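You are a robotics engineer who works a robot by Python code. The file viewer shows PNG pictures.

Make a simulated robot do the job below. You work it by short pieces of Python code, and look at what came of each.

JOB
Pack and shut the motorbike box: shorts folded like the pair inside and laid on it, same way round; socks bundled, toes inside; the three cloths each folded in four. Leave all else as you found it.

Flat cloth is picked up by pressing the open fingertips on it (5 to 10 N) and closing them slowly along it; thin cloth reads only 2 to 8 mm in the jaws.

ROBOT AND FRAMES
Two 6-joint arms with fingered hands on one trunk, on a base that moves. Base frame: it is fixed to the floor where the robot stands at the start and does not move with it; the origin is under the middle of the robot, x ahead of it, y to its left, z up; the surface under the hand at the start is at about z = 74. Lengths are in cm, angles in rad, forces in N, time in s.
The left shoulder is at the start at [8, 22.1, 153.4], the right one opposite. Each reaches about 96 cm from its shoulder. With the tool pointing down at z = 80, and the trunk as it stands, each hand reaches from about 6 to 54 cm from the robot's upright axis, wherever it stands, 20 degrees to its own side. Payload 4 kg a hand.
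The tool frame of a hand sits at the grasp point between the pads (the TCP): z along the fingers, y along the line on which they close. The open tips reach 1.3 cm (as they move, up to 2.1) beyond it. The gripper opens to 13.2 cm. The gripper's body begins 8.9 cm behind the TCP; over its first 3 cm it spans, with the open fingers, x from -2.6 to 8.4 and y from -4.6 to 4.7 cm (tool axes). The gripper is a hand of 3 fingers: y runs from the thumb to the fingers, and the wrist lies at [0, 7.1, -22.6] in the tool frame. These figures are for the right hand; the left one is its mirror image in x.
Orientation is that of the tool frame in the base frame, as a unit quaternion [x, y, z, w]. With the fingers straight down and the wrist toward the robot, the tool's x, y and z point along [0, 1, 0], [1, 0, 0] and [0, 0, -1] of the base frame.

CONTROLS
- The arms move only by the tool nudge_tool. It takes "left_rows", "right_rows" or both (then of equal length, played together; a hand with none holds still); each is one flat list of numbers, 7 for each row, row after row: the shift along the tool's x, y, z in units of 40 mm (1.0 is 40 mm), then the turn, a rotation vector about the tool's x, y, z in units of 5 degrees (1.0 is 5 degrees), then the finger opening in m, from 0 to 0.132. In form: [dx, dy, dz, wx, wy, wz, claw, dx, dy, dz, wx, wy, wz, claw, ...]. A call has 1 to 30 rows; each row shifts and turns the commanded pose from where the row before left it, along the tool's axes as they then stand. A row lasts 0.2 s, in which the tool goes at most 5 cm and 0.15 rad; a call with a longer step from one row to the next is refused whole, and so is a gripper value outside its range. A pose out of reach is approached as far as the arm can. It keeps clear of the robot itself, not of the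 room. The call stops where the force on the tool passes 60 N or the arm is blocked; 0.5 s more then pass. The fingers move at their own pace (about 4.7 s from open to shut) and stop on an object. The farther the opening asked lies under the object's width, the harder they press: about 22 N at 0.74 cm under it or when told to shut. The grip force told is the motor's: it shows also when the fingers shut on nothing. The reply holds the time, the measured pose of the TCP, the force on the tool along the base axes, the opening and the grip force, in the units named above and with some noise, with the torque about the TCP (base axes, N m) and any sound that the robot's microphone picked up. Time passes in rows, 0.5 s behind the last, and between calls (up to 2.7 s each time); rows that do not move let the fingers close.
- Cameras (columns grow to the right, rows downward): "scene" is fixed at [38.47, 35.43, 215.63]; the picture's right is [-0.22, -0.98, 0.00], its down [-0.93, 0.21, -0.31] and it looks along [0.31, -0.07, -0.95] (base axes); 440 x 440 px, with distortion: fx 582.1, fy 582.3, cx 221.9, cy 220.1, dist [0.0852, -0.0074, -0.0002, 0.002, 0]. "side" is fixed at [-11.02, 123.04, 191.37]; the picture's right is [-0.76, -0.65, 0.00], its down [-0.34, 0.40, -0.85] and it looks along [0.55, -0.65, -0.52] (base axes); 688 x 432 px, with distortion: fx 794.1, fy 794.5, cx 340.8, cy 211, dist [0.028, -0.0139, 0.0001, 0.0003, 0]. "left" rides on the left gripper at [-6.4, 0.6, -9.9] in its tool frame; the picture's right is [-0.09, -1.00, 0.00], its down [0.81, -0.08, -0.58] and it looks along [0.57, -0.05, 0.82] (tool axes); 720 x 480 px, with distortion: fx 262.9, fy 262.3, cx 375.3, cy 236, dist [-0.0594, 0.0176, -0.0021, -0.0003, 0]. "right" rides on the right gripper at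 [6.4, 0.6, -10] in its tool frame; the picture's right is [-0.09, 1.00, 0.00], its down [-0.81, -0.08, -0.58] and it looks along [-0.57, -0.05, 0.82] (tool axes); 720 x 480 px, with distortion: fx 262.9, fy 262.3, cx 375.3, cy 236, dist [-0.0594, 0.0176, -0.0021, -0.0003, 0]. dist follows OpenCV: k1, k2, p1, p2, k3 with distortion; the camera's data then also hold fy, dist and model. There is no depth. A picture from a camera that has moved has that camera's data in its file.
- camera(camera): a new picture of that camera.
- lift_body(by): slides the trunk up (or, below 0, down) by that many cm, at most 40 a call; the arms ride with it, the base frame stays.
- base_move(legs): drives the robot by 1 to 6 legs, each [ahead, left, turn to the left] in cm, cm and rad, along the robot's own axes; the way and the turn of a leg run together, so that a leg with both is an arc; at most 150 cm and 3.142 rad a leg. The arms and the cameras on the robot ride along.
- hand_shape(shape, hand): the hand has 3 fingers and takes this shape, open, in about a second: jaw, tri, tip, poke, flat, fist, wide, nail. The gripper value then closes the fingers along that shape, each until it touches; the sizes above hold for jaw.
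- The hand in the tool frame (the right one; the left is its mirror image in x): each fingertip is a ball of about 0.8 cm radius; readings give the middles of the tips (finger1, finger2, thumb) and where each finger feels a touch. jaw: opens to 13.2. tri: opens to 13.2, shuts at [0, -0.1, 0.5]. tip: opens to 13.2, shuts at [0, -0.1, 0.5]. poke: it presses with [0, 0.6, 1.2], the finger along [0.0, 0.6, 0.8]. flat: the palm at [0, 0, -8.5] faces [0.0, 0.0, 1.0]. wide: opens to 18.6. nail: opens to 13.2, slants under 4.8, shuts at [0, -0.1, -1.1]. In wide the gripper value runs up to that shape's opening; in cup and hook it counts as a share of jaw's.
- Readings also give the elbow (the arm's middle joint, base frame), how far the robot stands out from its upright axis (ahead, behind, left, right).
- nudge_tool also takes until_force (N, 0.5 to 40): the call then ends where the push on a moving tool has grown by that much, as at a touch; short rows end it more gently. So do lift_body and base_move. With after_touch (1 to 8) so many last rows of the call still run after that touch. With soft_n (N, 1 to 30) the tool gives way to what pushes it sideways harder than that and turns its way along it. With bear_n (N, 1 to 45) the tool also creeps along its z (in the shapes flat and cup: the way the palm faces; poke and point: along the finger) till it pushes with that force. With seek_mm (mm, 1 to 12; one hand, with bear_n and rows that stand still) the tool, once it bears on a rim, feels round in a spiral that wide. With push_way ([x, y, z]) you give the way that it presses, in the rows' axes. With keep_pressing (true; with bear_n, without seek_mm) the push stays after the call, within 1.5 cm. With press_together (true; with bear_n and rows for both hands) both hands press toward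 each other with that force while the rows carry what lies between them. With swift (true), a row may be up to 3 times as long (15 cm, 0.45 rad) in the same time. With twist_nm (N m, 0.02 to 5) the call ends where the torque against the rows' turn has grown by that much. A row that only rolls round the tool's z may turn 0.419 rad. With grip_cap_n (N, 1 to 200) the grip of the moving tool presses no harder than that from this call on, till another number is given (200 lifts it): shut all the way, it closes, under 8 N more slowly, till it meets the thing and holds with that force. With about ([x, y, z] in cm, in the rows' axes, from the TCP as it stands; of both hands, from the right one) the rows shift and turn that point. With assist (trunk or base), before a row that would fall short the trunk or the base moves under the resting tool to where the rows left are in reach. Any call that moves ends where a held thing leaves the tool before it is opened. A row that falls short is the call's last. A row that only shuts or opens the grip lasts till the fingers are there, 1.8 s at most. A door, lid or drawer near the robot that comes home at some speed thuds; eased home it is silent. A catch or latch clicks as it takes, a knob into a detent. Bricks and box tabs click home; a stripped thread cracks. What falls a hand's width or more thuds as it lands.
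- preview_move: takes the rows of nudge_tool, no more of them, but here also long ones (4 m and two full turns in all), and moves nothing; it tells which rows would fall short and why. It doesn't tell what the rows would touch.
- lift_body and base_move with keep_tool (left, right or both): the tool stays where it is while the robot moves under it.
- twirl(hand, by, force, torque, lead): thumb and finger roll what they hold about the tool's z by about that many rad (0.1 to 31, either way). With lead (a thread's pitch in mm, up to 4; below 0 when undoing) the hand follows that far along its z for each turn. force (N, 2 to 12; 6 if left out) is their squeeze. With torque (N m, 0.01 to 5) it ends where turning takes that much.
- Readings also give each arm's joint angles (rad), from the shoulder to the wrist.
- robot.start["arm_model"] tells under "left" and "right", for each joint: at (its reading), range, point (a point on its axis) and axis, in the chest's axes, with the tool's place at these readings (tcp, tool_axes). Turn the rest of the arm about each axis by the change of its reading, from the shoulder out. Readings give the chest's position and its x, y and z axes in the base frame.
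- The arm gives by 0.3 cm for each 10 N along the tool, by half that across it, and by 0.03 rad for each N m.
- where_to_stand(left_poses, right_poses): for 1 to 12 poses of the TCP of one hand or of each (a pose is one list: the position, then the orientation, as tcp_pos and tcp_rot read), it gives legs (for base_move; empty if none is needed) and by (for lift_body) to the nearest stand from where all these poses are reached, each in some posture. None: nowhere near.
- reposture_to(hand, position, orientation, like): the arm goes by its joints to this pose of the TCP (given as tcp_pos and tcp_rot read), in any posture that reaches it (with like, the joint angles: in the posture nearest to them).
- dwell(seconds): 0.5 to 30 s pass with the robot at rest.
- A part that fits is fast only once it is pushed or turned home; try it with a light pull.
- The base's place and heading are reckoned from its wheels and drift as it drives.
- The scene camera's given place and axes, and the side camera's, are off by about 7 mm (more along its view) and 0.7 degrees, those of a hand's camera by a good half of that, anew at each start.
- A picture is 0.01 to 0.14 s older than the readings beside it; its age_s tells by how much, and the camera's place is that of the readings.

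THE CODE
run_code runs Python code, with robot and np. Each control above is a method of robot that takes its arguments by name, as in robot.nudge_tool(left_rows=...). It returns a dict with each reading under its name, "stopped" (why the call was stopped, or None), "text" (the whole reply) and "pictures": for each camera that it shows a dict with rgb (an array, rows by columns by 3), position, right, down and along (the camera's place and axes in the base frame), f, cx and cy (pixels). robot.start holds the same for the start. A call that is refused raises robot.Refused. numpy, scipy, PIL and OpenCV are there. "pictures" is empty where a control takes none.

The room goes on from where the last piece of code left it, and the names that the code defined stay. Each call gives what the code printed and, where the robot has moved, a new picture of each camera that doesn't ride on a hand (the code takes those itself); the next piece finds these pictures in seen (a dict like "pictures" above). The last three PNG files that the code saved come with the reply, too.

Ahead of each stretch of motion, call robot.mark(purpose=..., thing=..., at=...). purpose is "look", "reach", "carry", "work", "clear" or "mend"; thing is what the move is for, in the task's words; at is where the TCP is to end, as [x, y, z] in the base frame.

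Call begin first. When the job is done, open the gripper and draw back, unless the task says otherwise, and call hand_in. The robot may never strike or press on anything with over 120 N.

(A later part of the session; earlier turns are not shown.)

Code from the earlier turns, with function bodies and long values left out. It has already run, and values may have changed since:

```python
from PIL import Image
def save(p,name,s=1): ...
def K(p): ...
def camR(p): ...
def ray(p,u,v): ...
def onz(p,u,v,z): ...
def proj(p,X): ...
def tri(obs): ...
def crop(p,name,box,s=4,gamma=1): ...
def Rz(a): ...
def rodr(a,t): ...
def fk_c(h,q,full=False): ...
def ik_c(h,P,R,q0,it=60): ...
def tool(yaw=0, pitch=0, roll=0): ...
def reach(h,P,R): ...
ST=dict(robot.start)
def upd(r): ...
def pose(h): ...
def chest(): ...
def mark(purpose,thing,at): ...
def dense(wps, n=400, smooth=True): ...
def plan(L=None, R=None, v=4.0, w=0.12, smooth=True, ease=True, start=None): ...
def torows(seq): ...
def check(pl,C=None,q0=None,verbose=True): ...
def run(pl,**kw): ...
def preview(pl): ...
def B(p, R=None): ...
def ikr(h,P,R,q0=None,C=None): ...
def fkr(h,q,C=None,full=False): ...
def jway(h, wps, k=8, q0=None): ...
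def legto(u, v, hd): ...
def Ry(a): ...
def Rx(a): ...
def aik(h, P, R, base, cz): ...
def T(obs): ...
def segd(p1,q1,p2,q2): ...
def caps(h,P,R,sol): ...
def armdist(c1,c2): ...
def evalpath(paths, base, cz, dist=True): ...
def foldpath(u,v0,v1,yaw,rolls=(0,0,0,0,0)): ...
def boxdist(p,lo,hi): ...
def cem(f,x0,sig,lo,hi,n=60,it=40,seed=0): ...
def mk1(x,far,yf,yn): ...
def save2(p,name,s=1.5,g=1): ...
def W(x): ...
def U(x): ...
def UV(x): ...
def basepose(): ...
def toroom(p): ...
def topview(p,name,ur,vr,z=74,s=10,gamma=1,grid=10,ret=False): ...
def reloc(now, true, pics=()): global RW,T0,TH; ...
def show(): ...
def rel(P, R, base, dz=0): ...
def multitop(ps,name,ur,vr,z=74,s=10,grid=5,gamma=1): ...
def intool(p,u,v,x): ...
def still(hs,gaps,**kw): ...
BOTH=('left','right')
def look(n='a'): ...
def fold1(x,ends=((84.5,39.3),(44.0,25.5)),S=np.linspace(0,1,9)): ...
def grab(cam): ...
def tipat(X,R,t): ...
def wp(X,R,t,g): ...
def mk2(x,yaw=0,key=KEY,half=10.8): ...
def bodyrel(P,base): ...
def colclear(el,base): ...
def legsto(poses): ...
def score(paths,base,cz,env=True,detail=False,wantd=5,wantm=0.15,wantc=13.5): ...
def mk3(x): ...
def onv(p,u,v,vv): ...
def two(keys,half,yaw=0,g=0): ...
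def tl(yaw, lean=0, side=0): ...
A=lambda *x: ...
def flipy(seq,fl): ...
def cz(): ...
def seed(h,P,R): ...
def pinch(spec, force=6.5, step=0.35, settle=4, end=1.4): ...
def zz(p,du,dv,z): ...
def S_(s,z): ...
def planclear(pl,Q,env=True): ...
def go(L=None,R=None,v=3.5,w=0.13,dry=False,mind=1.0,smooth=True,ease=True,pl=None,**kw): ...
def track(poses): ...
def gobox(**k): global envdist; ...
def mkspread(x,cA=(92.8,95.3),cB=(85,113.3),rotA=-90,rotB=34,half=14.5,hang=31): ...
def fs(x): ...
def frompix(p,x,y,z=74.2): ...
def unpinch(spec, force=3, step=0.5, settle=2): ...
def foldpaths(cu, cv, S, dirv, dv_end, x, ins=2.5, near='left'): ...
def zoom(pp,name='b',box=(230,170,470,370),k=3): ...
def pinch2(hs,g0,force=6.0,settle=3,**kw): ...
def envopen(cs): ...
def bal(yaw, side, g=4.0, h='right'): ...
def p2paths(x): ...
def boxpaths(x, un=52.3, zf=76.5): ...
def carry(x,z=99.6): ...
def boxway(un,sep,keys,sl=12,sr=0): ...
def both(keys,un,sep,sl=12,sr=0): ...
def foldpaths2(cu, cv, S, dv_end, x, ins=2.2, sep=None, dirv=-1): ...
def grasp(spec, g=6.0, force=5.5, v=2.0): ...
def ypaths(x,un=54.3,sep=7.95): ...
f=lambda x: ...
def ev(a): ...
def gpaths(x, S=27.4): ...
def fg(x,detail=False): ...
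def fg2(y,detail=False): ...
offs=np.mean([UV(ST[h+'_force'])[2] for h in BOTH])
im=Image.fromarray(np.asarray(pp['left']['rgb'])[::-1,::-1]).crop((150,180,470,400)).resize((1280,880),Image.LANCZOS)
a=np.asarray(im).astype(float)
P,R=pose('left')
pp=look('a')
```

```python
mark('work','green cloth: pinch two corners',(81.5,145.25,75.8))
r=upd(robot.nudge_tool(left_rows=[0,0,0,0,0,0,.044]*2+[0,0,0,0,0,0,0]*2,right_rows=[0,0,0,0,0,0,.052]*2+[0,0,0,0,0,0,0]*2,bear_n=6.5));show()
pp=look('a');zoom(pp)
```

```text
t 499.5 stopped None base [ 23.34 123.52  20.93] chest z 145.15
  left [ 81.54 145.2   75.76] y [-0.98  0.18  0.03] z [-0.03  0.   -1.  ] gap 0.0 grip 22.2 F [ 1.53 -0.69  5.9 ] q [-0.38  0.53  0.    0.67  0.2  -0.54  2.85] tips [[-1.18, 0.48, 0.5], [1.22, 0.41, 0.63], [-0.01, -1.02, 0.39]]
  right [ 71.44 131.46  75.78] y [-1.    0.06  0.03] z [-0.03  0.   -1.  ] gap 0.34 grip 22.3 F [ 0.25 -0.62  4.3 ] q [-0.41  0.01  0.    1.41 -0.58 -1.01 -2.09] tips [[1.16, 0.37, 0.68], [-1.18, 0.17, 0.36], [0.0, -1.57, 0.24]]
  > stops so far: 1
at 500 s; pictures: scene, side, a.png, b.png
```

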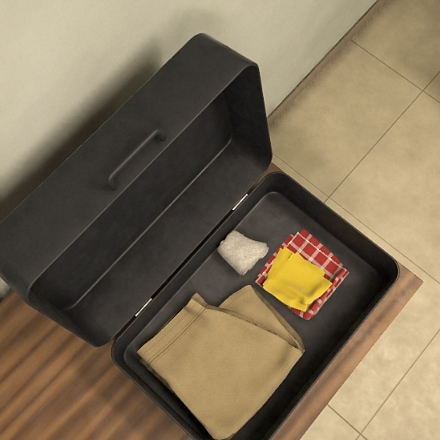

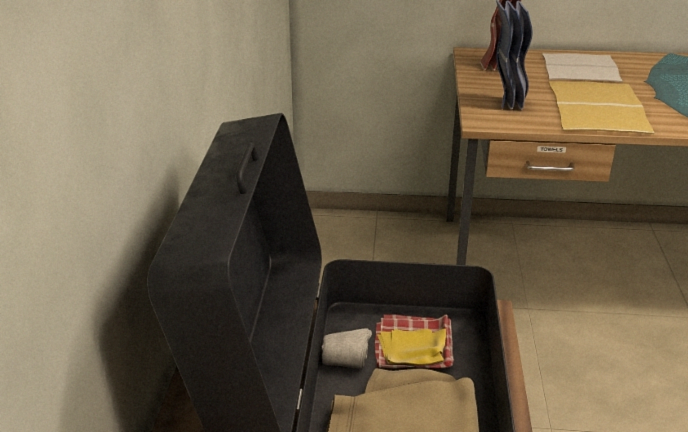

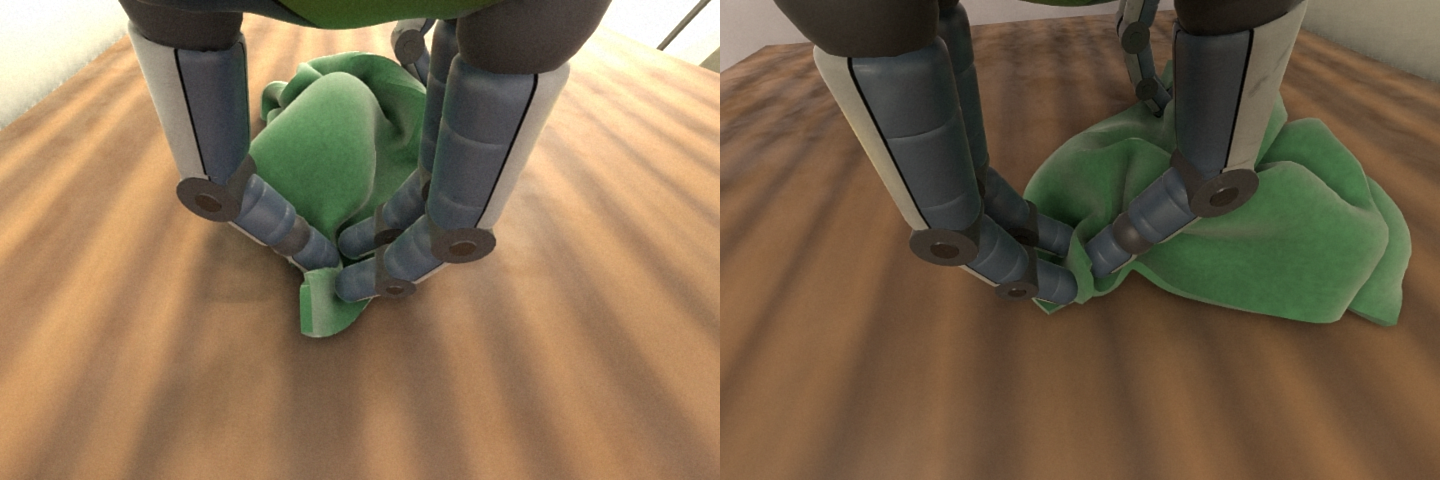

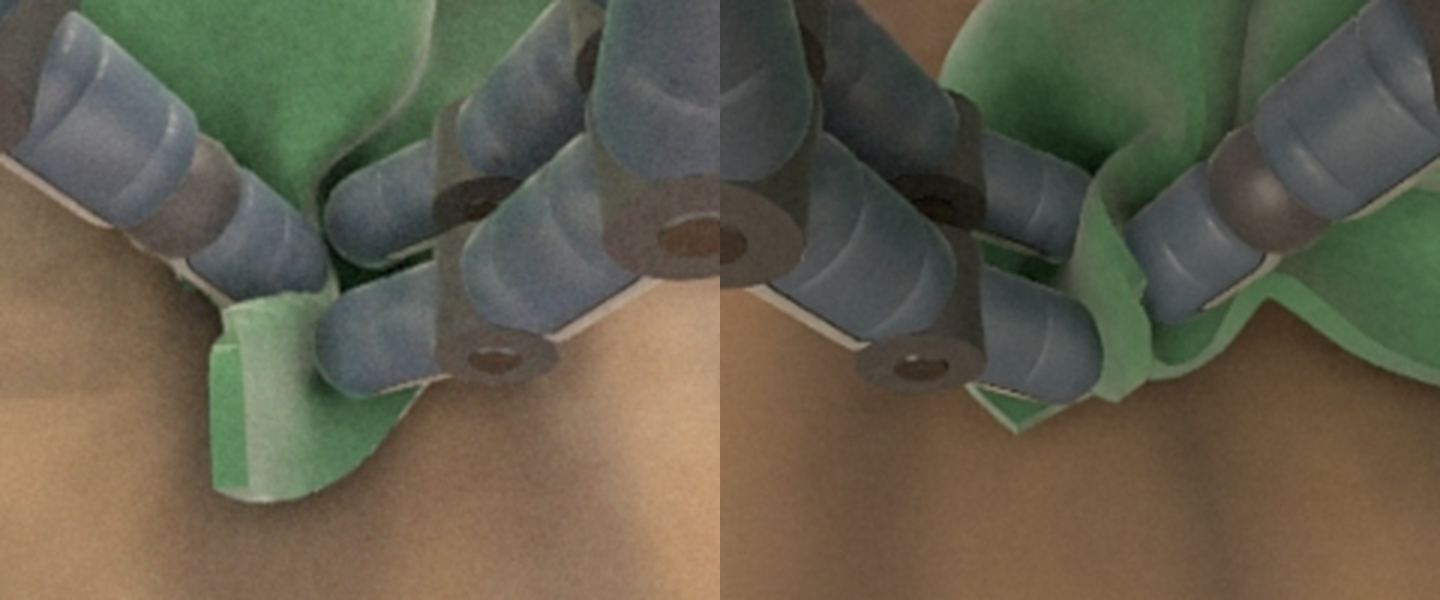

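```python
def pair(c,az,sep,z,yl,yr,ln,g=0):
    c=A(c[0],c[1],z);e=ev(az)
    return (c+e*sep/2,tl(yl,ln,0),g),(c-e*sep/2,tl(yr,ln,0),g)
K=[pair((76.5,137.5),55,17.6,81,165,168,0),pair((77.5,131),57,18.6,89,156,156,-6),pair((79,124),59,19.0,95.5,150,149,-11)]
mark('work','green cloth: lift by two corners to spread it',K[-1][0][0]+[0,0,7])
ok=go(L=[k[0] for k in K],R=[k[1] for k in K],v=2.2);show()
if ok: upd(robot.lift_body(by=7));show()
pp=look('a')
```

```text
13 rows {'left': (array([-0.54,  0.4 ,  0.  ,  1.41,  0.33, -0.98,  2.73]), 0.14), 'right': (array([-0.19, -0.17,  0.  ,  2.12, -0.77, -1.47, -2.16]), 0.08)}
(box, column, lowest) {'left': (99.0, 33.2, 75.8), 'right': (85.1, 18.0, 75.8)} arm-arm start 3.3 min after 3.0
t 503.4 stopped None base [ 23.34 123.53  20.93] chest z 145.15
  left [ 83.75 132.12  95.21] y [-0.85  0.49 -0.19] z [ 0.16 -0.1  -0.98] gap 0.0 grip 22.1 F [-0.47  0.82  0.  ] q [-0.54  0.4   0.    1.4   0.33 -0.97  2.73] tips [[-1.18, 0.48, 0.5], [1.23, 0.46, 0.56], [-0.01, -1.02, 0.39]]
  right [ 74.   115.93  95.3 ] y [-0.84  0.51 -0.19] z [ 0.16 -0.1  -0.98] gap 0.34 grip 22.2 F [0.16 0.93 0.4 ] q [-0.19 -0.18  0.    2.11 -0.76 -1.46 -2.15] tips [[1.19, 0.35, 0.53], [-1.18, 0.17, 0.36], [0.0, -1.57, 0.24]]
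  > stops so far: 1
t 504.8 stopped None base [ 23.34 123.53  20.93] chest z 152.18
  left [ 83.75 132.13 102.11] y [-0.85  0.49 -0.19] z [ 0.16 -0.09 -0.98] gap 0.0 grip 21.4 F [-0.36  0.05  0.1 ] q [-0.54  0.4   0.    1.4   0.32 -0.96  2.73] tips [[-1.18, 0.48, 0.5], [1.23, 0.46, 0.56], [-0.01, -1.02, 0.39]]
  right [ 74.02 115.9  102.23] y [-0.84  0.51 -0.19] z [ 0.16 -0.1  -0.98] gap 0.34 grip 22.6 F [ 0.07  0.07 -0.1 ] q [-0.18 -0.18  0.    2.11 -0.76 -1.46 -2.15] tips [[1.19, 0.35, 0.53], [-1.18, 0.17, 0.36], [0.0, -1.57, 0.24]]
  > stops so far: 1
at 506 s; pictures: scene, side, a.png
```

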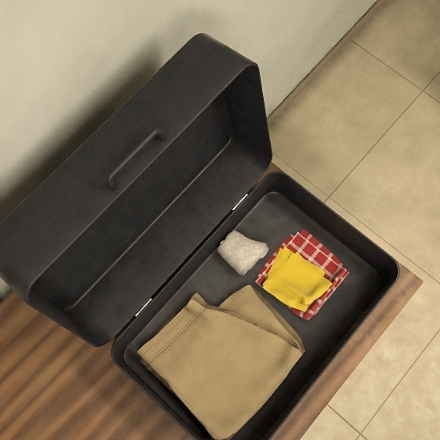

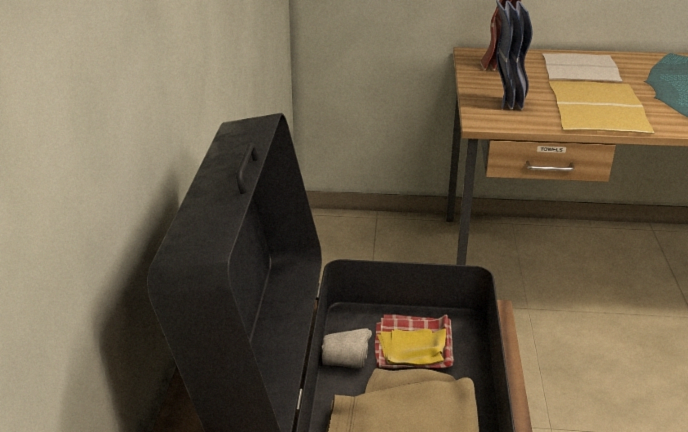

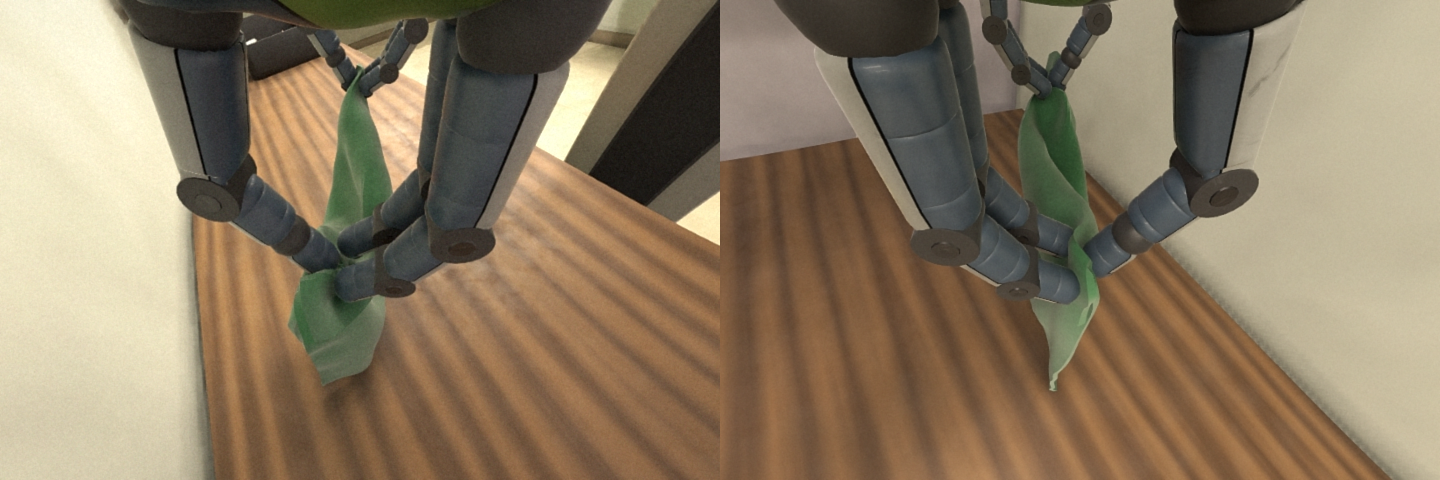

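```python
zoom(pp,'b',(250,40,430,420),3)
```

```text
at 506 s; pictures: b.png
```

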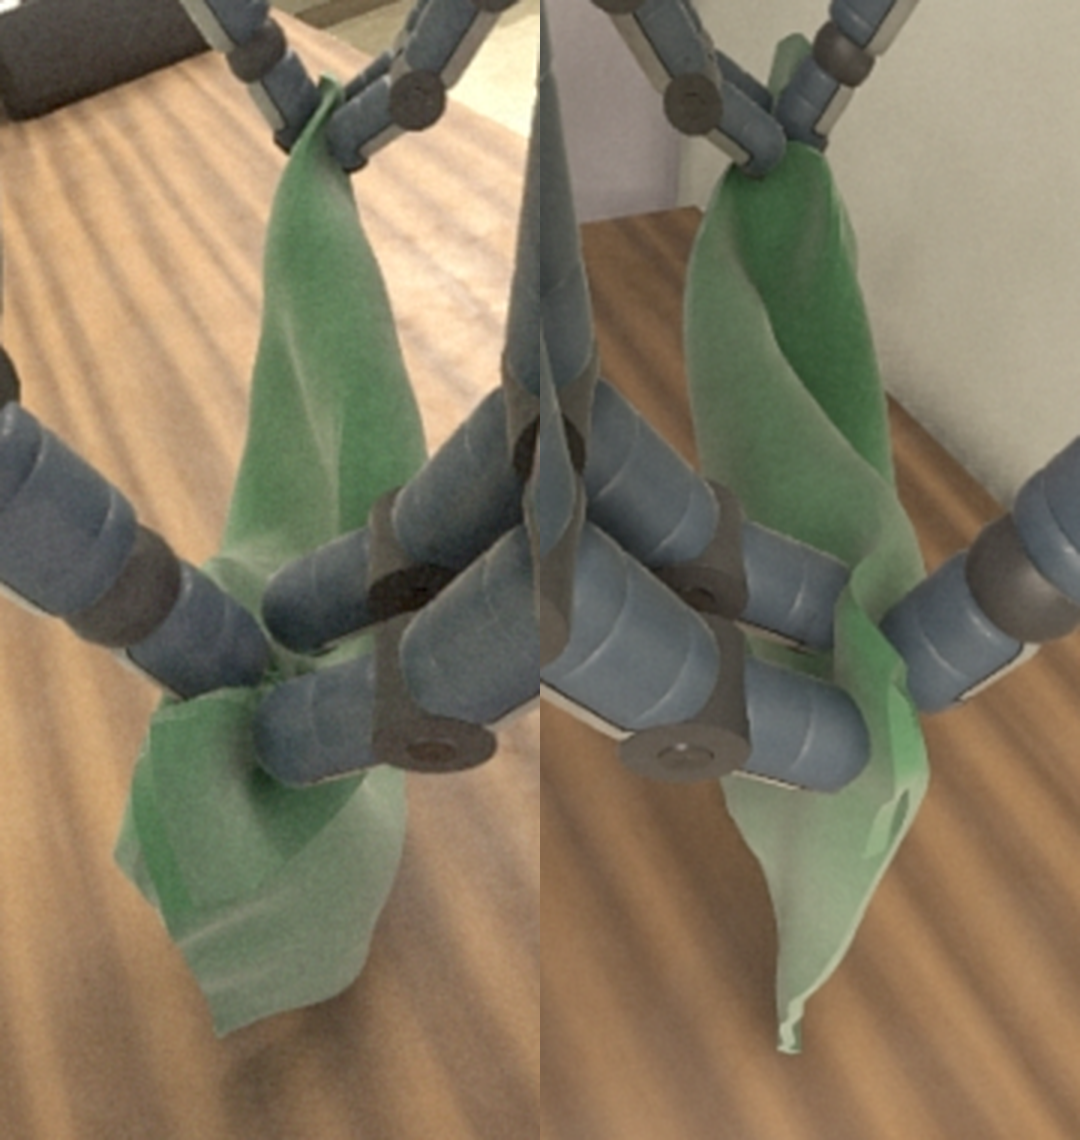

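```python
c0=A(80,122.2,0);d=ev(150)
K=[pair((c0+d*s)[:2],60,sep,z,yl,147,ln) for s,z,sep,yl,ln in[(0.5,100.5,20.3,150,-11),(4.5,96.5,20.8,152,-11),(13,87.5,20.8,158,-11),(21.5,79.8,20.8,165,-9),(26,77.3,20.8,169,-7),(28,76.7,20.8,170,-6)]]
mark('work','green cloth: draw it out flat on the table',K[-1][0][0])
ok=go(L=[k[0] for k in K],R=[k[1] for k in K],v=2.3);show();pp=look('a')
multitop([pp['left'],pp['right']],'b.png',(42,90),(108,156),z=74.6,s=15)
```

```text
19 rows {'left': (array([-0.37, -0.14,  0.  ,  1.34,  0.31, -0.42,  2.74]), 0.06), 'right': (array([-1.05, -0.19,  0.  ,  1.39, -0.72, -1.59, -1.02]), 0.07)}
(box, column, lowest) {'left': (99.0, 19.1, 76.7), 'right': (82.3, 15.7, 76.7)} arm-arm start 5.6 min after 3.2
t 511.0 stopped None base [ 23.34 123.53  20.93] chest z 152.14
  left [ 61.   145.24  76.72] y [-0.98  0.17 -0.11] z [ 0.1  -0.02 -0.99] gap 0.0 grip 22.0 F [ 0.81 -0.59 -0.2 ] q [-0.37 -0.14  0.    1.33  0.3  -0.41  2.75] tips [[-1.18, 0.48, 0.5], [1.22, 0.4, 0.59], [-0.01, -1.02, 0.39]]
  right [ 50.63 127.23  76.73] y [-0.83  0.54 -0.11] z [ 0.09 -0.06 -0.99] gap 0.34 grip 22.1 F [0.76 0.26 0.5 ] q [-1.04 -0.19  0.    1.38 -0.72 -1.58 -1.01] tips [[1.19, 0.35, 0.53], [-1.18, 0.17, 0.36], [0.0, -1.57, 0.24]]
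  > stops so far: 1
at 511 s; pictures: scene, side, a.png, b.png
```

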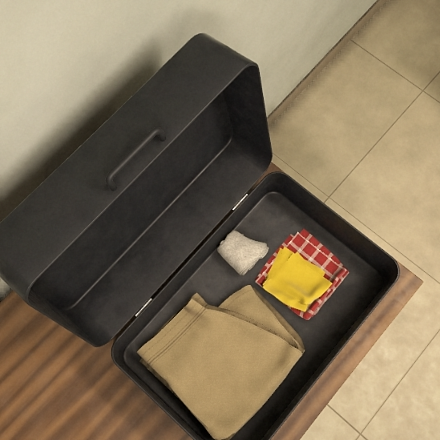

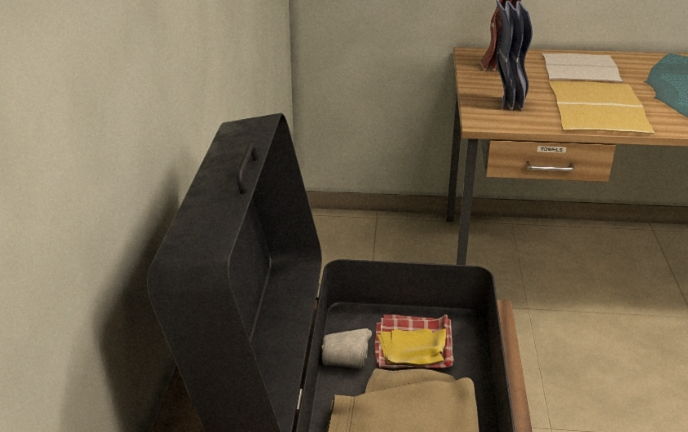

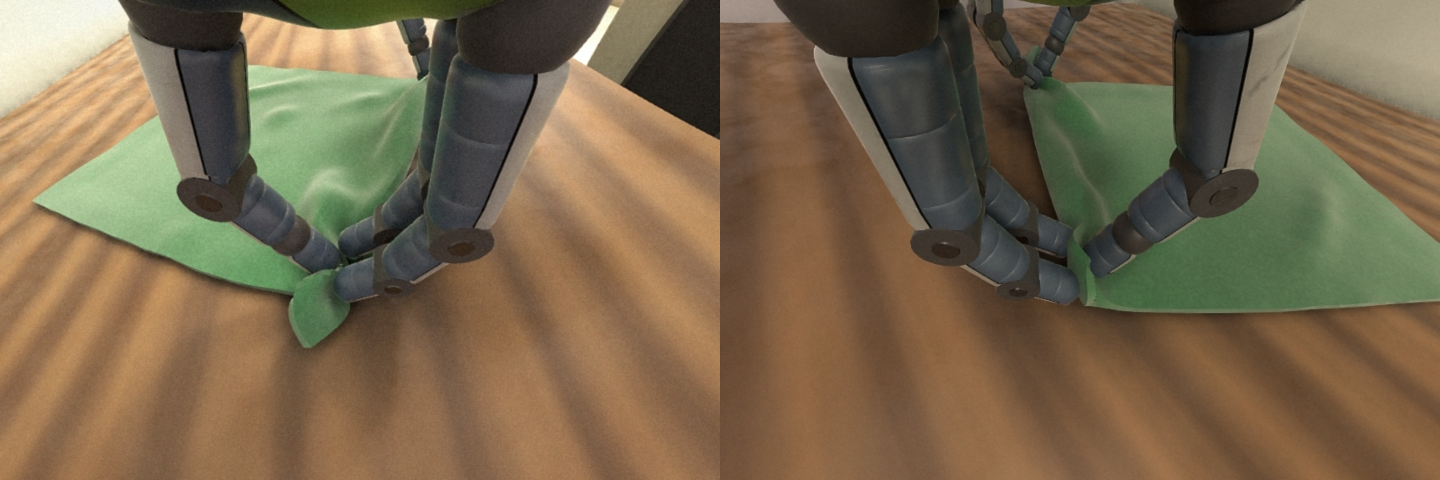

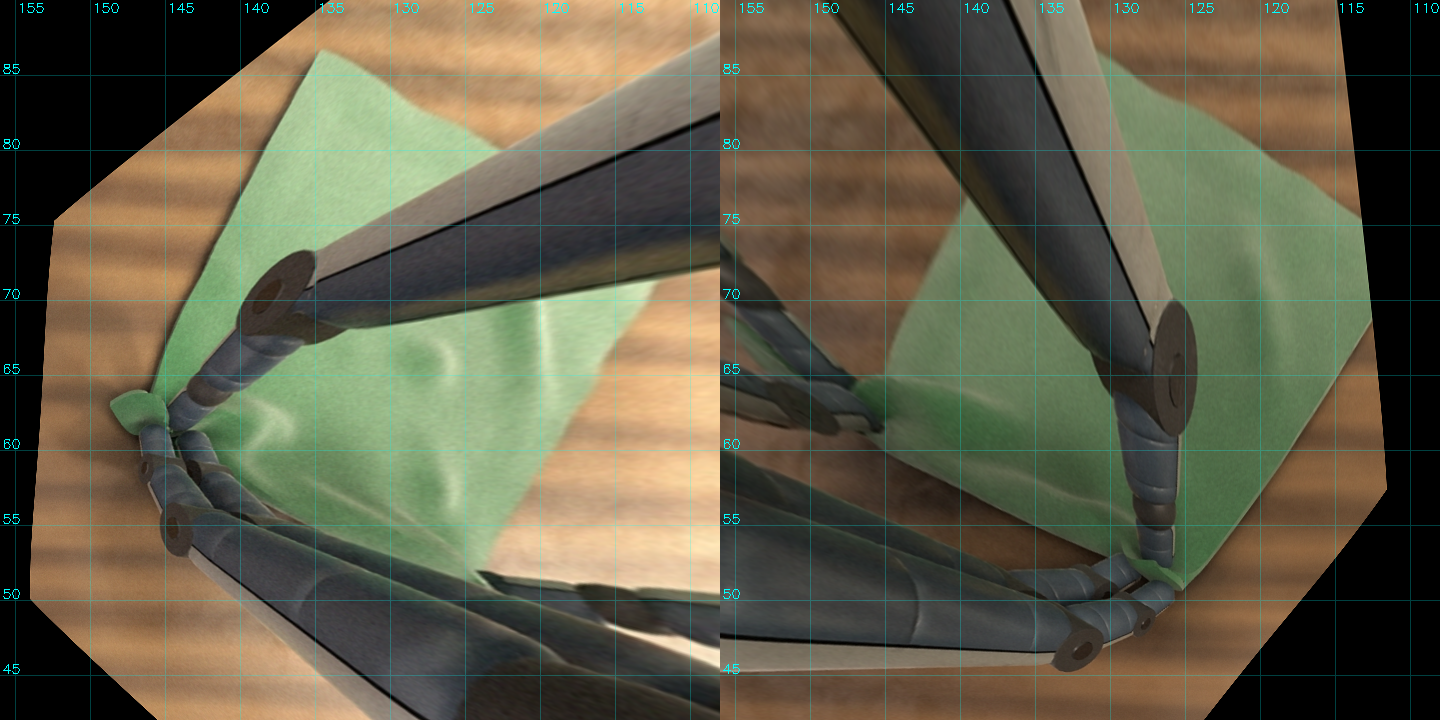

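```python
zoom(pp,'b',(260,150,460,370),4)
```

```text
at 511 s; pictures: b.png
```

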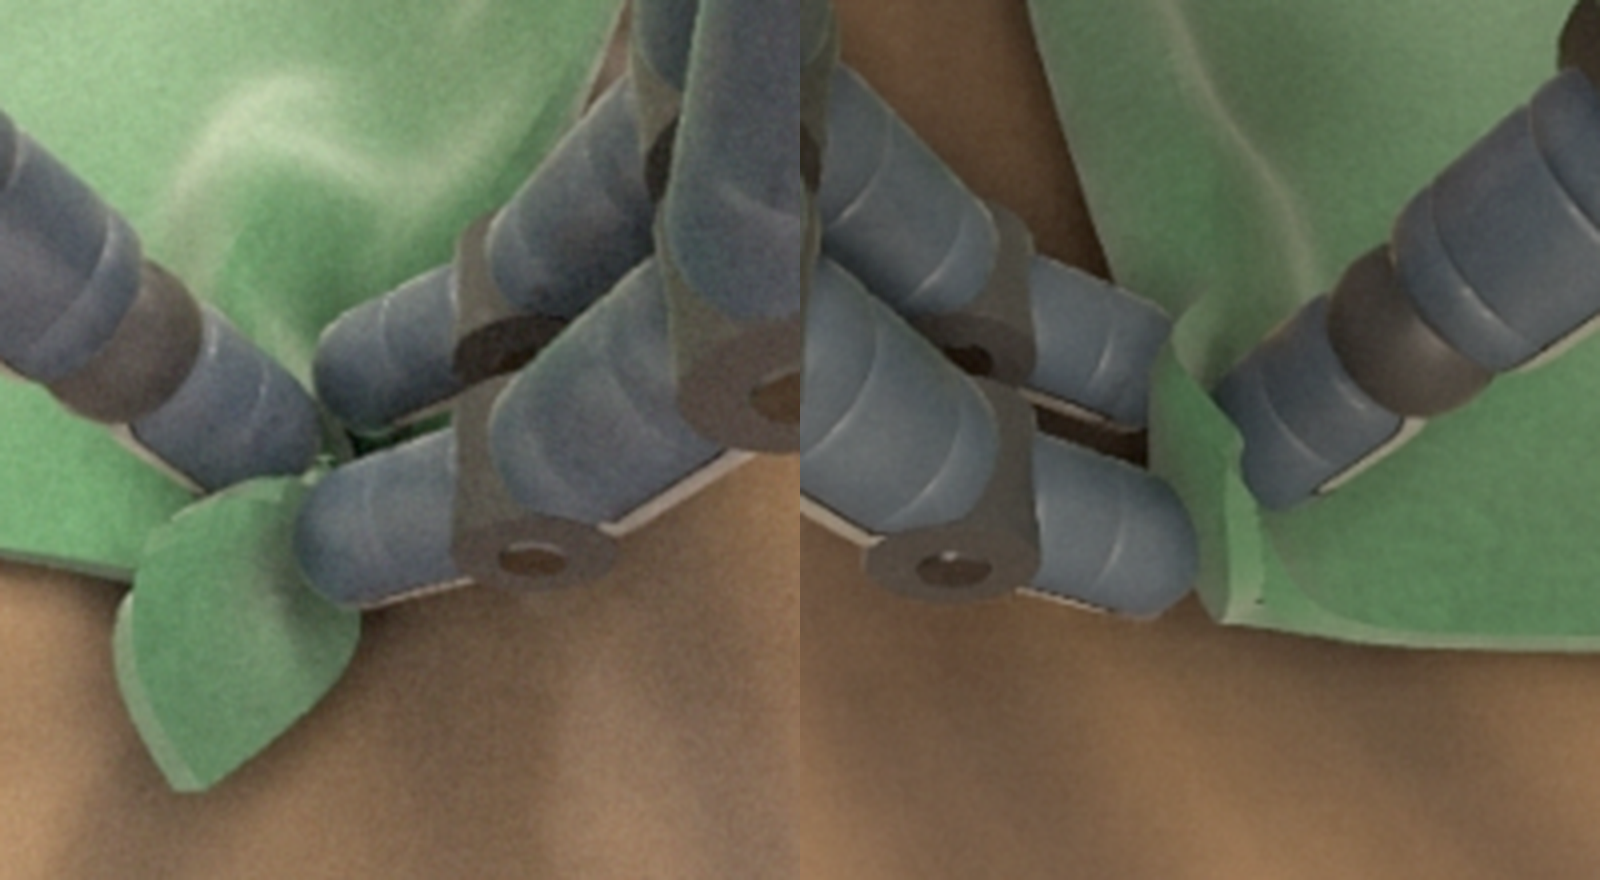

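```python
mark('clear','green cloth',(61,145,86))
K=[pair((c0+d*27.6)[:2],60,21.0,77.9,170,147,-5,0),pair((c0+d*27.6)[:2],60,21.0,78.1,170,147,-5,5.5)]
go(L=[K[0][0]],R=[K[0][1]],v=1.0,ease=False)
go(L=[K[1][0]],R=[K[1][1]],v=1.0,ease=False)
r=still(BOTH,[5.5])
K=[pair((c0+d*27)[:2],60,21.5,82,165,147,-4,6),pair((c0+d*22)[:2],60,24,88,150,140,-3,6)]
go(L=[k[0] for k in K],R=[k[1] for k in K],v=2.5);show()
pp=look('a');multitop([pp['left'],pp['right']],'b.png',(42,92),(105,156),z=74.6,s=14)
```

```text
2 rows {'left': (array([-0.37, -0.14,  0.  ,  1.38,  0.25, -0.48,  2.8 ]), 0.03), 'right': (array([-1.02, -0.22,  0.  ,  1.46, -0.71, -1.59, -1.07]), 0.04)}
(box, column, lowest) {'left': (99.0, 19.1, 76.7), 'right': (84.0, 20.0, 76.7)} arm-arm start 3.2 min after 3.3
1 rows {'left': (array([-0.37, -0.14,  0.  ,  1.39,  0.25, -0.49,  2.8 ]), 0.02), 'right': (array([-1.02, -0.22,  0.  ,  1.47, -0.71, -1.6 , -1.07]), 0.01)}
(box, column, lowest) {'left': (99.0, 19.1, 77.9), 'right': (83.9, 20.0, 77.9)} arm-arm start 3.4 min after 3.4
6 rows {'left': (array([-0.34, -0.02,  0.  ,  1.58,  0.45, -0.94,  2.44]), 0.12), 'right': (array([-0.78, -0.35,  0.  ,  1.88, -0.73, -1.72, -1.35]), 0.1)}
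(box, column, lowest) {'left': (99.0, 18.9, 78.1), 'right': (80.6, 19.1, 78.1)} arm-arm start 3.4 min after 3.7
t 514.9 stopped None base [ 23.34 123.53  20.93] chest z 152.14
  left [ 66.97 143.53  88.01] y [-0.87  0.5  -0.05] z [ 0.05 -0.03 -1.  ] gap 5.95 grip 0.1 F [-0.67  0.6  -0.3 ] q [-0.35 -0.02  0.    1.57  0.45 -0.93  2.45] tips [[-1.17, 3.81, 0.5], [1.17, 3.85, 0.68], [-0.03, -3.87, 0.47]]
  right [ 54.99 122.76  88.02] y [-0.76  0.64 -0.05] z [ 0.04 -0.03 -1.  ] gap 5.95 grip 0.0 F [-0.56 -0.03  0.5 ] q [-0.77 -0.36  0.    1.88 -0.72 -1.71 -1.34] tips [[1.15, 3.77, 0.49], [-1.18, 3.8, 0.52], [-0.05, -3.87, 0.36]]
  > stops so far: 1
at 515 s; pictures: scene, side, a.png, b.png
```

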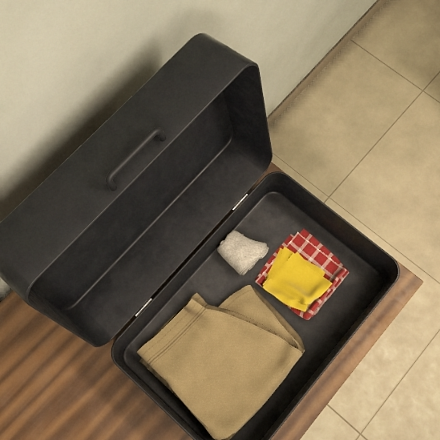

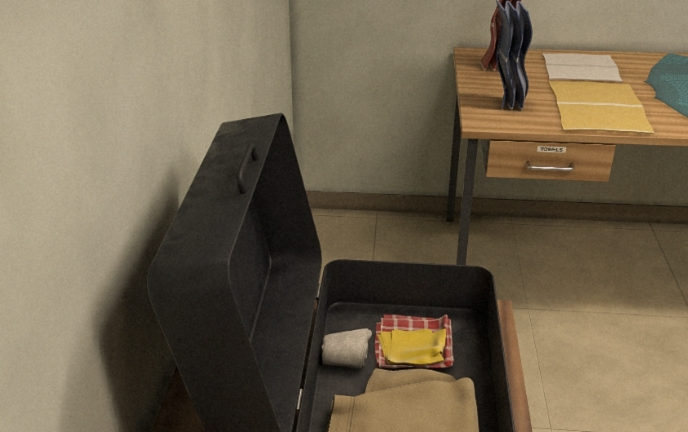

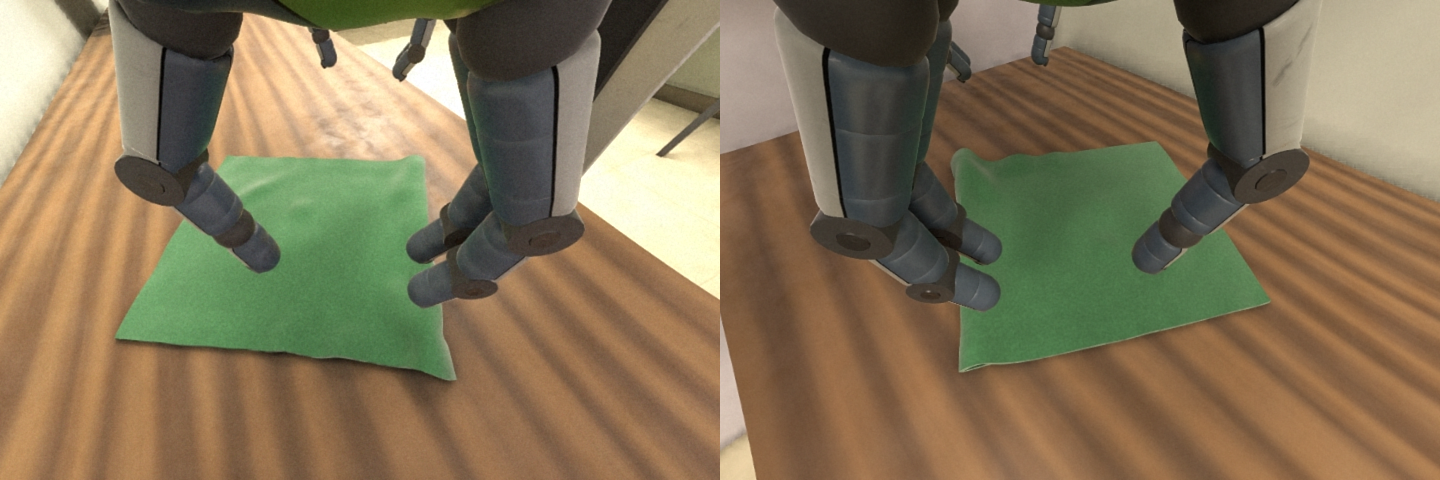

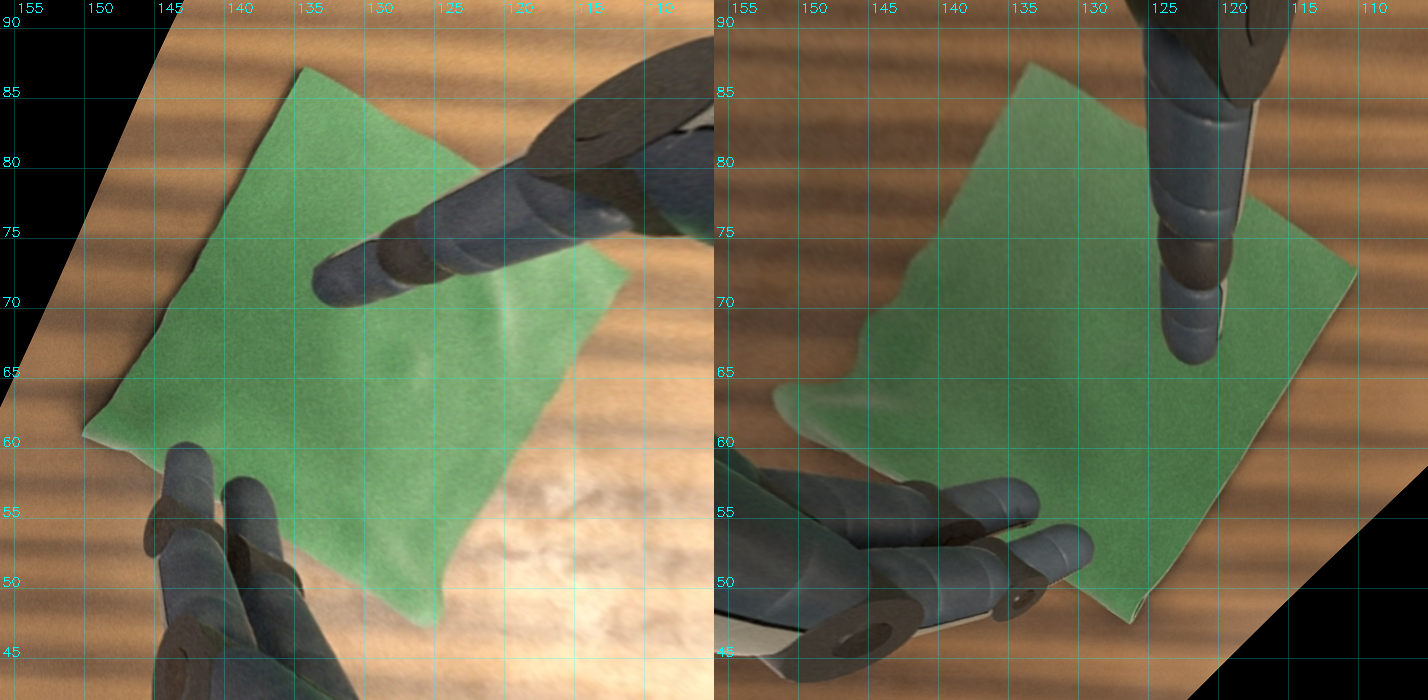

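```python
nL=A(56.2,136.85,0);nR=A(78.0,123.5,0);Z=lambda z:A(0,0,z)
Ls=[(A(60,143,87),tl(104,0,0),6),(nL+Z(81.5),tl(58.5,1.5,0),6)];Rs=[(A(68,118,87),tl(100,0,0),6),(nR+Z(81.5),tl(58.5,1.5,-2),6)]
mark('reach','green cloth: middle line',nL+Z(75.8))
ok=go(L=Ls,R=Rs);show()
pp=look('a');multitop([pp['left'],pp['right']],'b.png',(42,92),(105,156),z=74.6,s=14)
```

```text
14 rows {'left': (array([-0.49,  0.02,  0.  ,  1.36,  0.61, -1.68,  1.12]), 0.14), 'right': (array([-0.15,  0.37,  0.  ,  0.88, -0.35, -1.84, -0.49]), 0.16)}
(box, column, lowest) {'left': (99.0, 21.1, 81.5), 'right': (80.5, 16.9, 81.5)} arm-arm start 7.6 min after 7.2
t 518.2 stopped None base [ 23.34 123.52  20.93] chest z 152.14
  left [ 56.09 136.91  81.48] y [0.52 0.85 0.03] z [ 0.01  0.02 -1.  ] gap 5.95 grip 0.1 F [-2.78  0.33  1.8 ] q [-0.49  0.01  0.    1.36  0.61 -1.67  1.12] tips [[-1.17, 3.81, 0.5], [1.17, 3.85, 0.68], [-0.03, -3.87, 0.47]]
  right [ 78.01 123.52  81.52] y [0.52 0.85 0.02] z [ 0.04  0.   -1.  ] gap 5.95 grip 0.0 F [-0.49 -0.1   1.  ] q [-0.15  0.37  0.    0.88 -0.35 -1.83 -0.49] tips [[1.15, 3.77, 0.49], [-1.18, 3.8, 0.52], [-0.05, -3.87, 0.36]]
  > stops so far: 1
at 518 s; pictures: scene, side, a.png, b.png
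```

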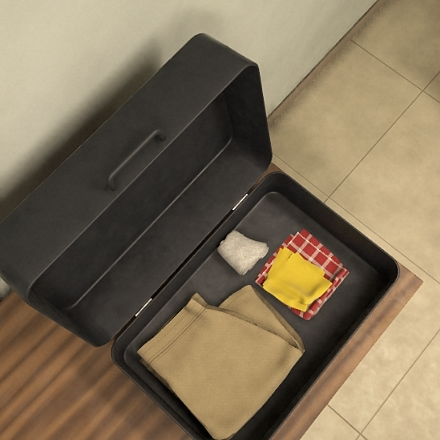

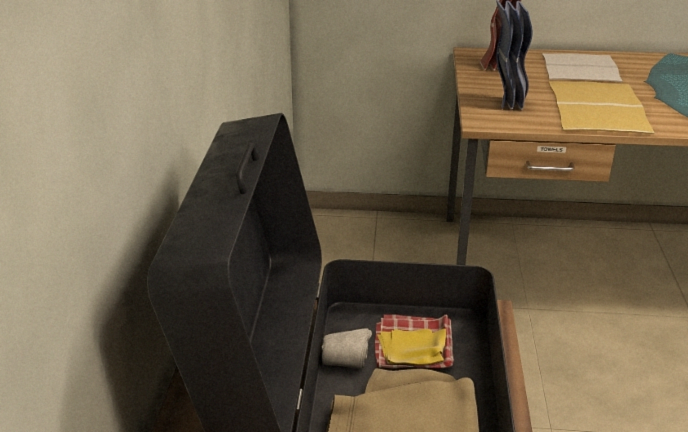

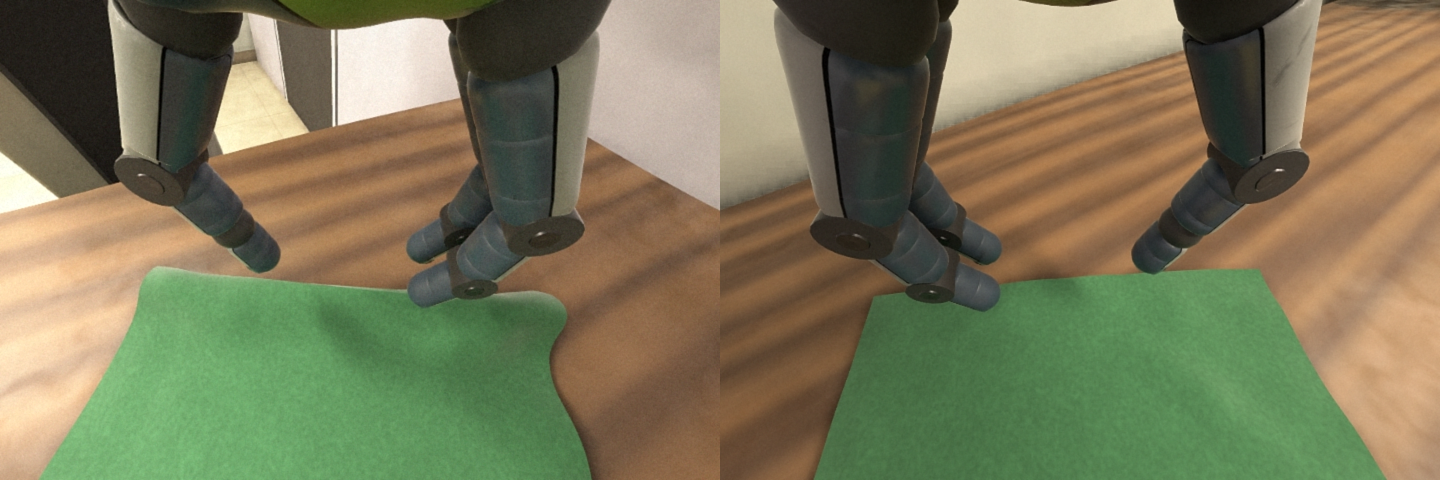

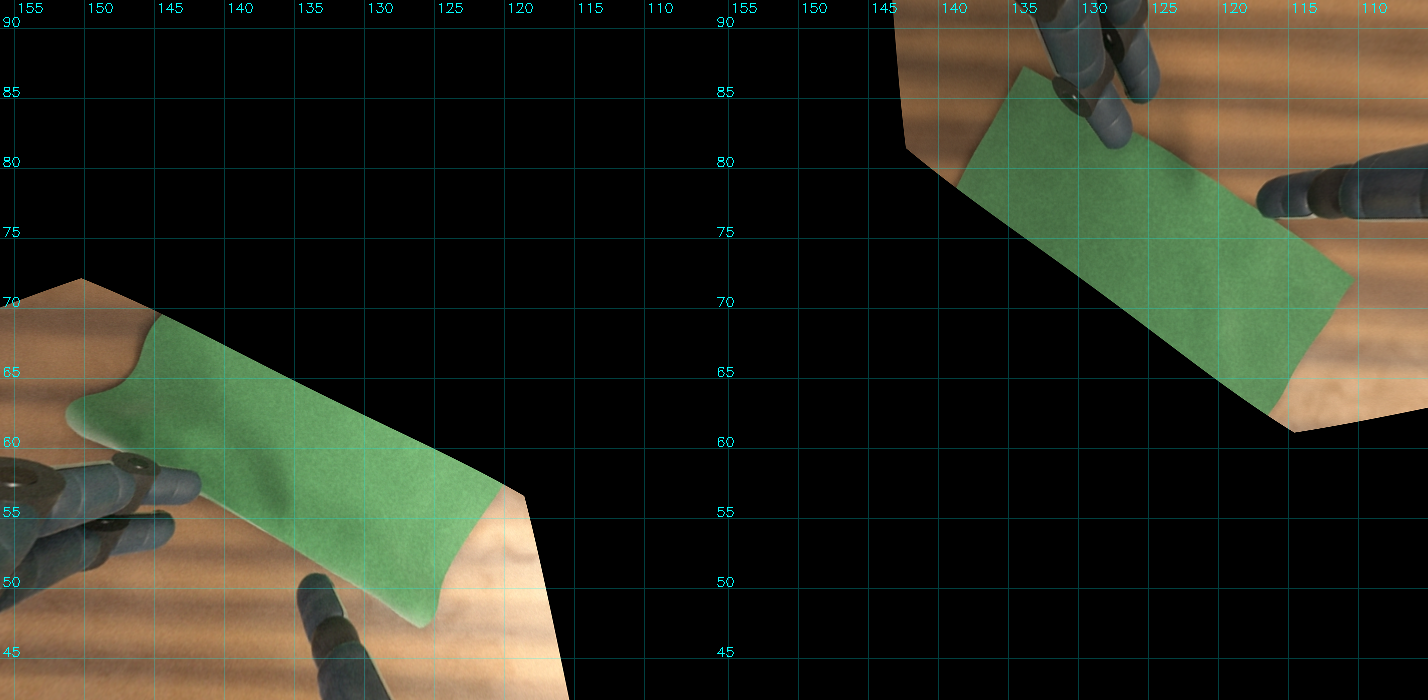

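```python
pH=pp
im=Image.fromarray(np.asarray(pp['left']['rgb'])[::-1,::-1]).crop((110,230,600,400)).resize((1470,510),Image.LANCZOS);im.save('b.png')
d=ev(148.5);e=ev(58.5);far=A(79.95,122.3,0);cG=far+d*16.9
def s1paths(x):
    # x: cu,cv of laid strip centre, y room at lay, dir(+1 along y), lean high, sideL, sideR, lean P2 carry, 
    y=x[2];D=ev(y);E=ev(y-90);c=A(x[0],x[1],0);sg=x[3]
    P={'left':[(cG+e*11.6+Z(75.8),tl(148.5,1.5,0))],'right':[(cG-e*11.6+Z(75.8),tl(148.5,1.5,0))]}
    for s,z,ln in[(-10,93.5,x[4]),(6.5,76.7,-18),(8.5,83,-12)]:
        P['left'].append((c+D*s*sg+E*11.6+Z(z),tl(y,ln*sg,0)));P['right'].append((c+D*s*sg-E*11.6+Z(z),tl(y,ln*sg,0)))
    return P,c,D,E
for sg in(1,-1):
    def f(x,detail=False):
        P,c,D,E=s1paths([x[0],x[1],x[2],sg,x[3]])
        for z in(76.2,81):
            P['left'].append((c+D*6.35+Z(z),tl(x[2]-90,5,-x[4])));P['right'].append((c-D*6.35+Z(z),tl(x[2]-90,5,x[5])))
        if detail: return score(P,basepose(),x[6],env=False,detail=True)
        return score(P,basepose(),x[6],env=False,wantm=0.18,wantc=13.5,wantd=1.8)+0.001*(x[4]**2+x[5]**2)+0.003*abs(x[3])+0.01*abs(x[6]-152.1)+0.005*np.hypot(*(A(x[0],x[1],0)-cG-d*sg*10)[:2])
    c,x=cem(f,[60,133,148,-5,20,20,152],[5,5,8,6,4,4,2],[45,100,110,-22,0,0,140],[80,155,190,15,30,30,158],n=60,it=22)
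    r_=f(x,True);print('inward',sg,round(c,2),x.round(1).tolist(),np.round([r_[1],r_[2],r_[5]],2))
    for h in BOTH: print('  ',h,np.round(r_[4][h],2)[:,[0,1,3,4,5,6]].tolist())
for sg in(1,-1):
    def f(x,detail=False):
        P,c,D,E=s1paths([x[0],x[1],x[2],sg,x[3]]);y2=x[2]+90;Q={'left':[],'right':[]}
        for z in(76.2,81):
            Q['left'].append((c+D*6.35+Z(z),tl(y2,2,x[4])));Q['right'].append((c-D*6.35+Z(z),tl(y2,2,-x[5])))
        kw=dict(env=False,wantm=0.15,wantc=13.5,wantd=2,detail=detail)
        a=score(P,basepose(),x[6],**kw);b=score(Q,x[7:10],x[6],**kw)
        if detail: return a,b
        return a+b+0.001*(x[4]**2+x[5]**2)+0.003*abs(x[3])+0.01*abs(x[6]-152.1)+0.005*np.hypot(x[7]-23.3,x[8]-123.5)
    c,x=cem(f,[58,133,120,-5,8,4,152,24,100,60],[5,5,8,6,3,3,2,3,8,10],[45,100,90,-22,0,0,140,0,60,20],[80,155,190,15,15,15,158,26,132,90],n=70,it=28)
    a,b=f(x,True);print('turn left',sg,round(c,2),x.round(1).tolist(),np.round([a[1],a[2],a[5],b[1],b[2],b[5]],2))
    for r_ in(a,b):
        for h in BOTH: print('  ',h,np.round(r_[4][h],2)[:,[0,1,3,4,5,6]].tolist())
```

```text
inward 1 0.78 [61.0, 131.4, 157.0, -10.3, 23.3, 12.1, 155.2] [ 0.18  1.81 15.12]
   left [[-0.43, 0.4, 0.53, 0.76, -0.43, 2.03], [-0.47, 0.11, 1.46, 0.33, -0.75, 2.7], [-0.24, -0.17, 1.19, 1.42, -0.44, 1.44], [-0.24, -0.29, 1.54, 0.81, -0.57, 2.08], [-0.55, -0.15, 1.21, 0.83, -1.03, 0.76], [-0.55, -0.22, 1.44, 0.77, -1.14, 0.88]]
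   right [[-0.51, -0.22, 1.32, -0.75, -1.12, -1.37], [-0.36, -0.4, 1.96, -0.83, -1.23, -1.85], [-1.23, -0.21, 1.22, -0.88, -1.59, -0.88], [-1.22, -0.33, 1.57, -0.81, -1.68, -1.06], [-0.27, 0.37, 0.59, -0.15, -1.59, -0.57], [-0.27, 0.24, 0.96, -0.16, -1.83, -0.61]]
inward -1 0.89 [56.9, 136.2, 159.9, -7.6, 24.5, 11.4, 155.4] [ 0.18  1.95 14.44]
   left [[-0.43, 0.41, 0.51, 0.79, -0.42, 2.01], [-0.17, -0.34, 1.97, 0.31, -1.16, 2.55], [-0.42, 0.4, 0.6, 0.18, -0.64, 2.71], [-0.41, 0.23, 1.06, 0.19, -0.84, 2.74], [-0.39, -0.28, 1.31, 0.84, -1.07, 0.64], [-0.39, -0.35, 1.53, 0.79, -1.17, 0.76]]
   right [[-0.51, -0.22, 1.31, -0.75, -1.12, -1.37], [-1.14, -0.37, 2.0, -0.55, -1.77, -1.35], [-0.32, -0.18, 1.33, -0.39, -0.99, -1.92], [-0.33, -0.26, 1.6, -0.47, -1.14, -1.94], [-0.44, 0.4, 0.54, -0.09, -1.58, -0.47], [-0.44, 0.25, 0.94, -0.1, -1.83, -0.49]]
turn left 1 0.02 [68.8, 140.3, 143.9, 0.5, 2.8, 2.2, 152.1, 23.3, 123.5, 25.2] [ 0.24  2.   17.63  0.29  2.21 23.94]
   left [[-0.43, 0.29, 0.83, 0.56, -0.58, 2.26], [-0.35, 0.5, 1.04, 0.46, -1.01, 2.36], [0.01, 0.2, 0.87, 1.24, -0.86, 1.36], [0.01, 0.08, 1.27, 0.92, -0.99, 1.76]]
   right [[-0.51, -0.27, 1.46, -0.72, -1.19, -1.44], [-0.36, -0.09, 1.83, -0.67, -1.57, -1.85], [-1.01, 0.14, 0.95, -0.88, -1.65, -0.94], [-1.01, 0.03, 1.34, -0.82, -1.77, -1.13]]
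   left [[-0.62, 0.12, 1.08, -0.71, -0.97, -1.65], [-0.62, 0.06, 1.3, -0.65, -1.1, -1.77]]
   right [[-0.22, 0.14, 1.05, 0.37, -0.59, 2.63], [-0.22, 0.08, 1.28, 0.3, -0.75, 2.72]]
turn left -1 0.1 [47.6, 130.2, 150.7, -20.7, 2.5, 0.7, 153.4, 26.0, 120.6, 46.6] [ 0.15  9.36 16.53  0.26  2.02 16.9 ]
   left [[-0.43, 0.32, 0.73, 0.62, -0.53, 2.2], [-0.47, -0.4, 2.08, 0.13, -1.37, 2.73], [-0.63, 0.1, 1.11, 0.12, -0.84, 2.83], [-0.63, 0.01, 1.4, 0.14, -0.94, 2.84]]
   right [[-0.51, -0.25, 1.41, -0.73, -1.17, -1.41], [-1.41, -0.53, 2.16, -0.26, -1.85, -0.9], [-0.48, -0.51, 1.64, -0.43, -1.09, -1.59], [-0.52, -0.59, 1.87, -0.51, -1.24, -1.59]]
   left [[-1.33, -0.21, 1.39, -0.71, -1.24, -1.29], [-1.33, -0.26, 1.59, -0.68, -1.35, -1.39]]
   right [[-0.47, -0.57, 1.62, -0.32, -0.42, -2.66], [-0.47, -0.64, 1.81, -0.25, -0.54, -2.74]]
at 518 s; pictures: b.png
```

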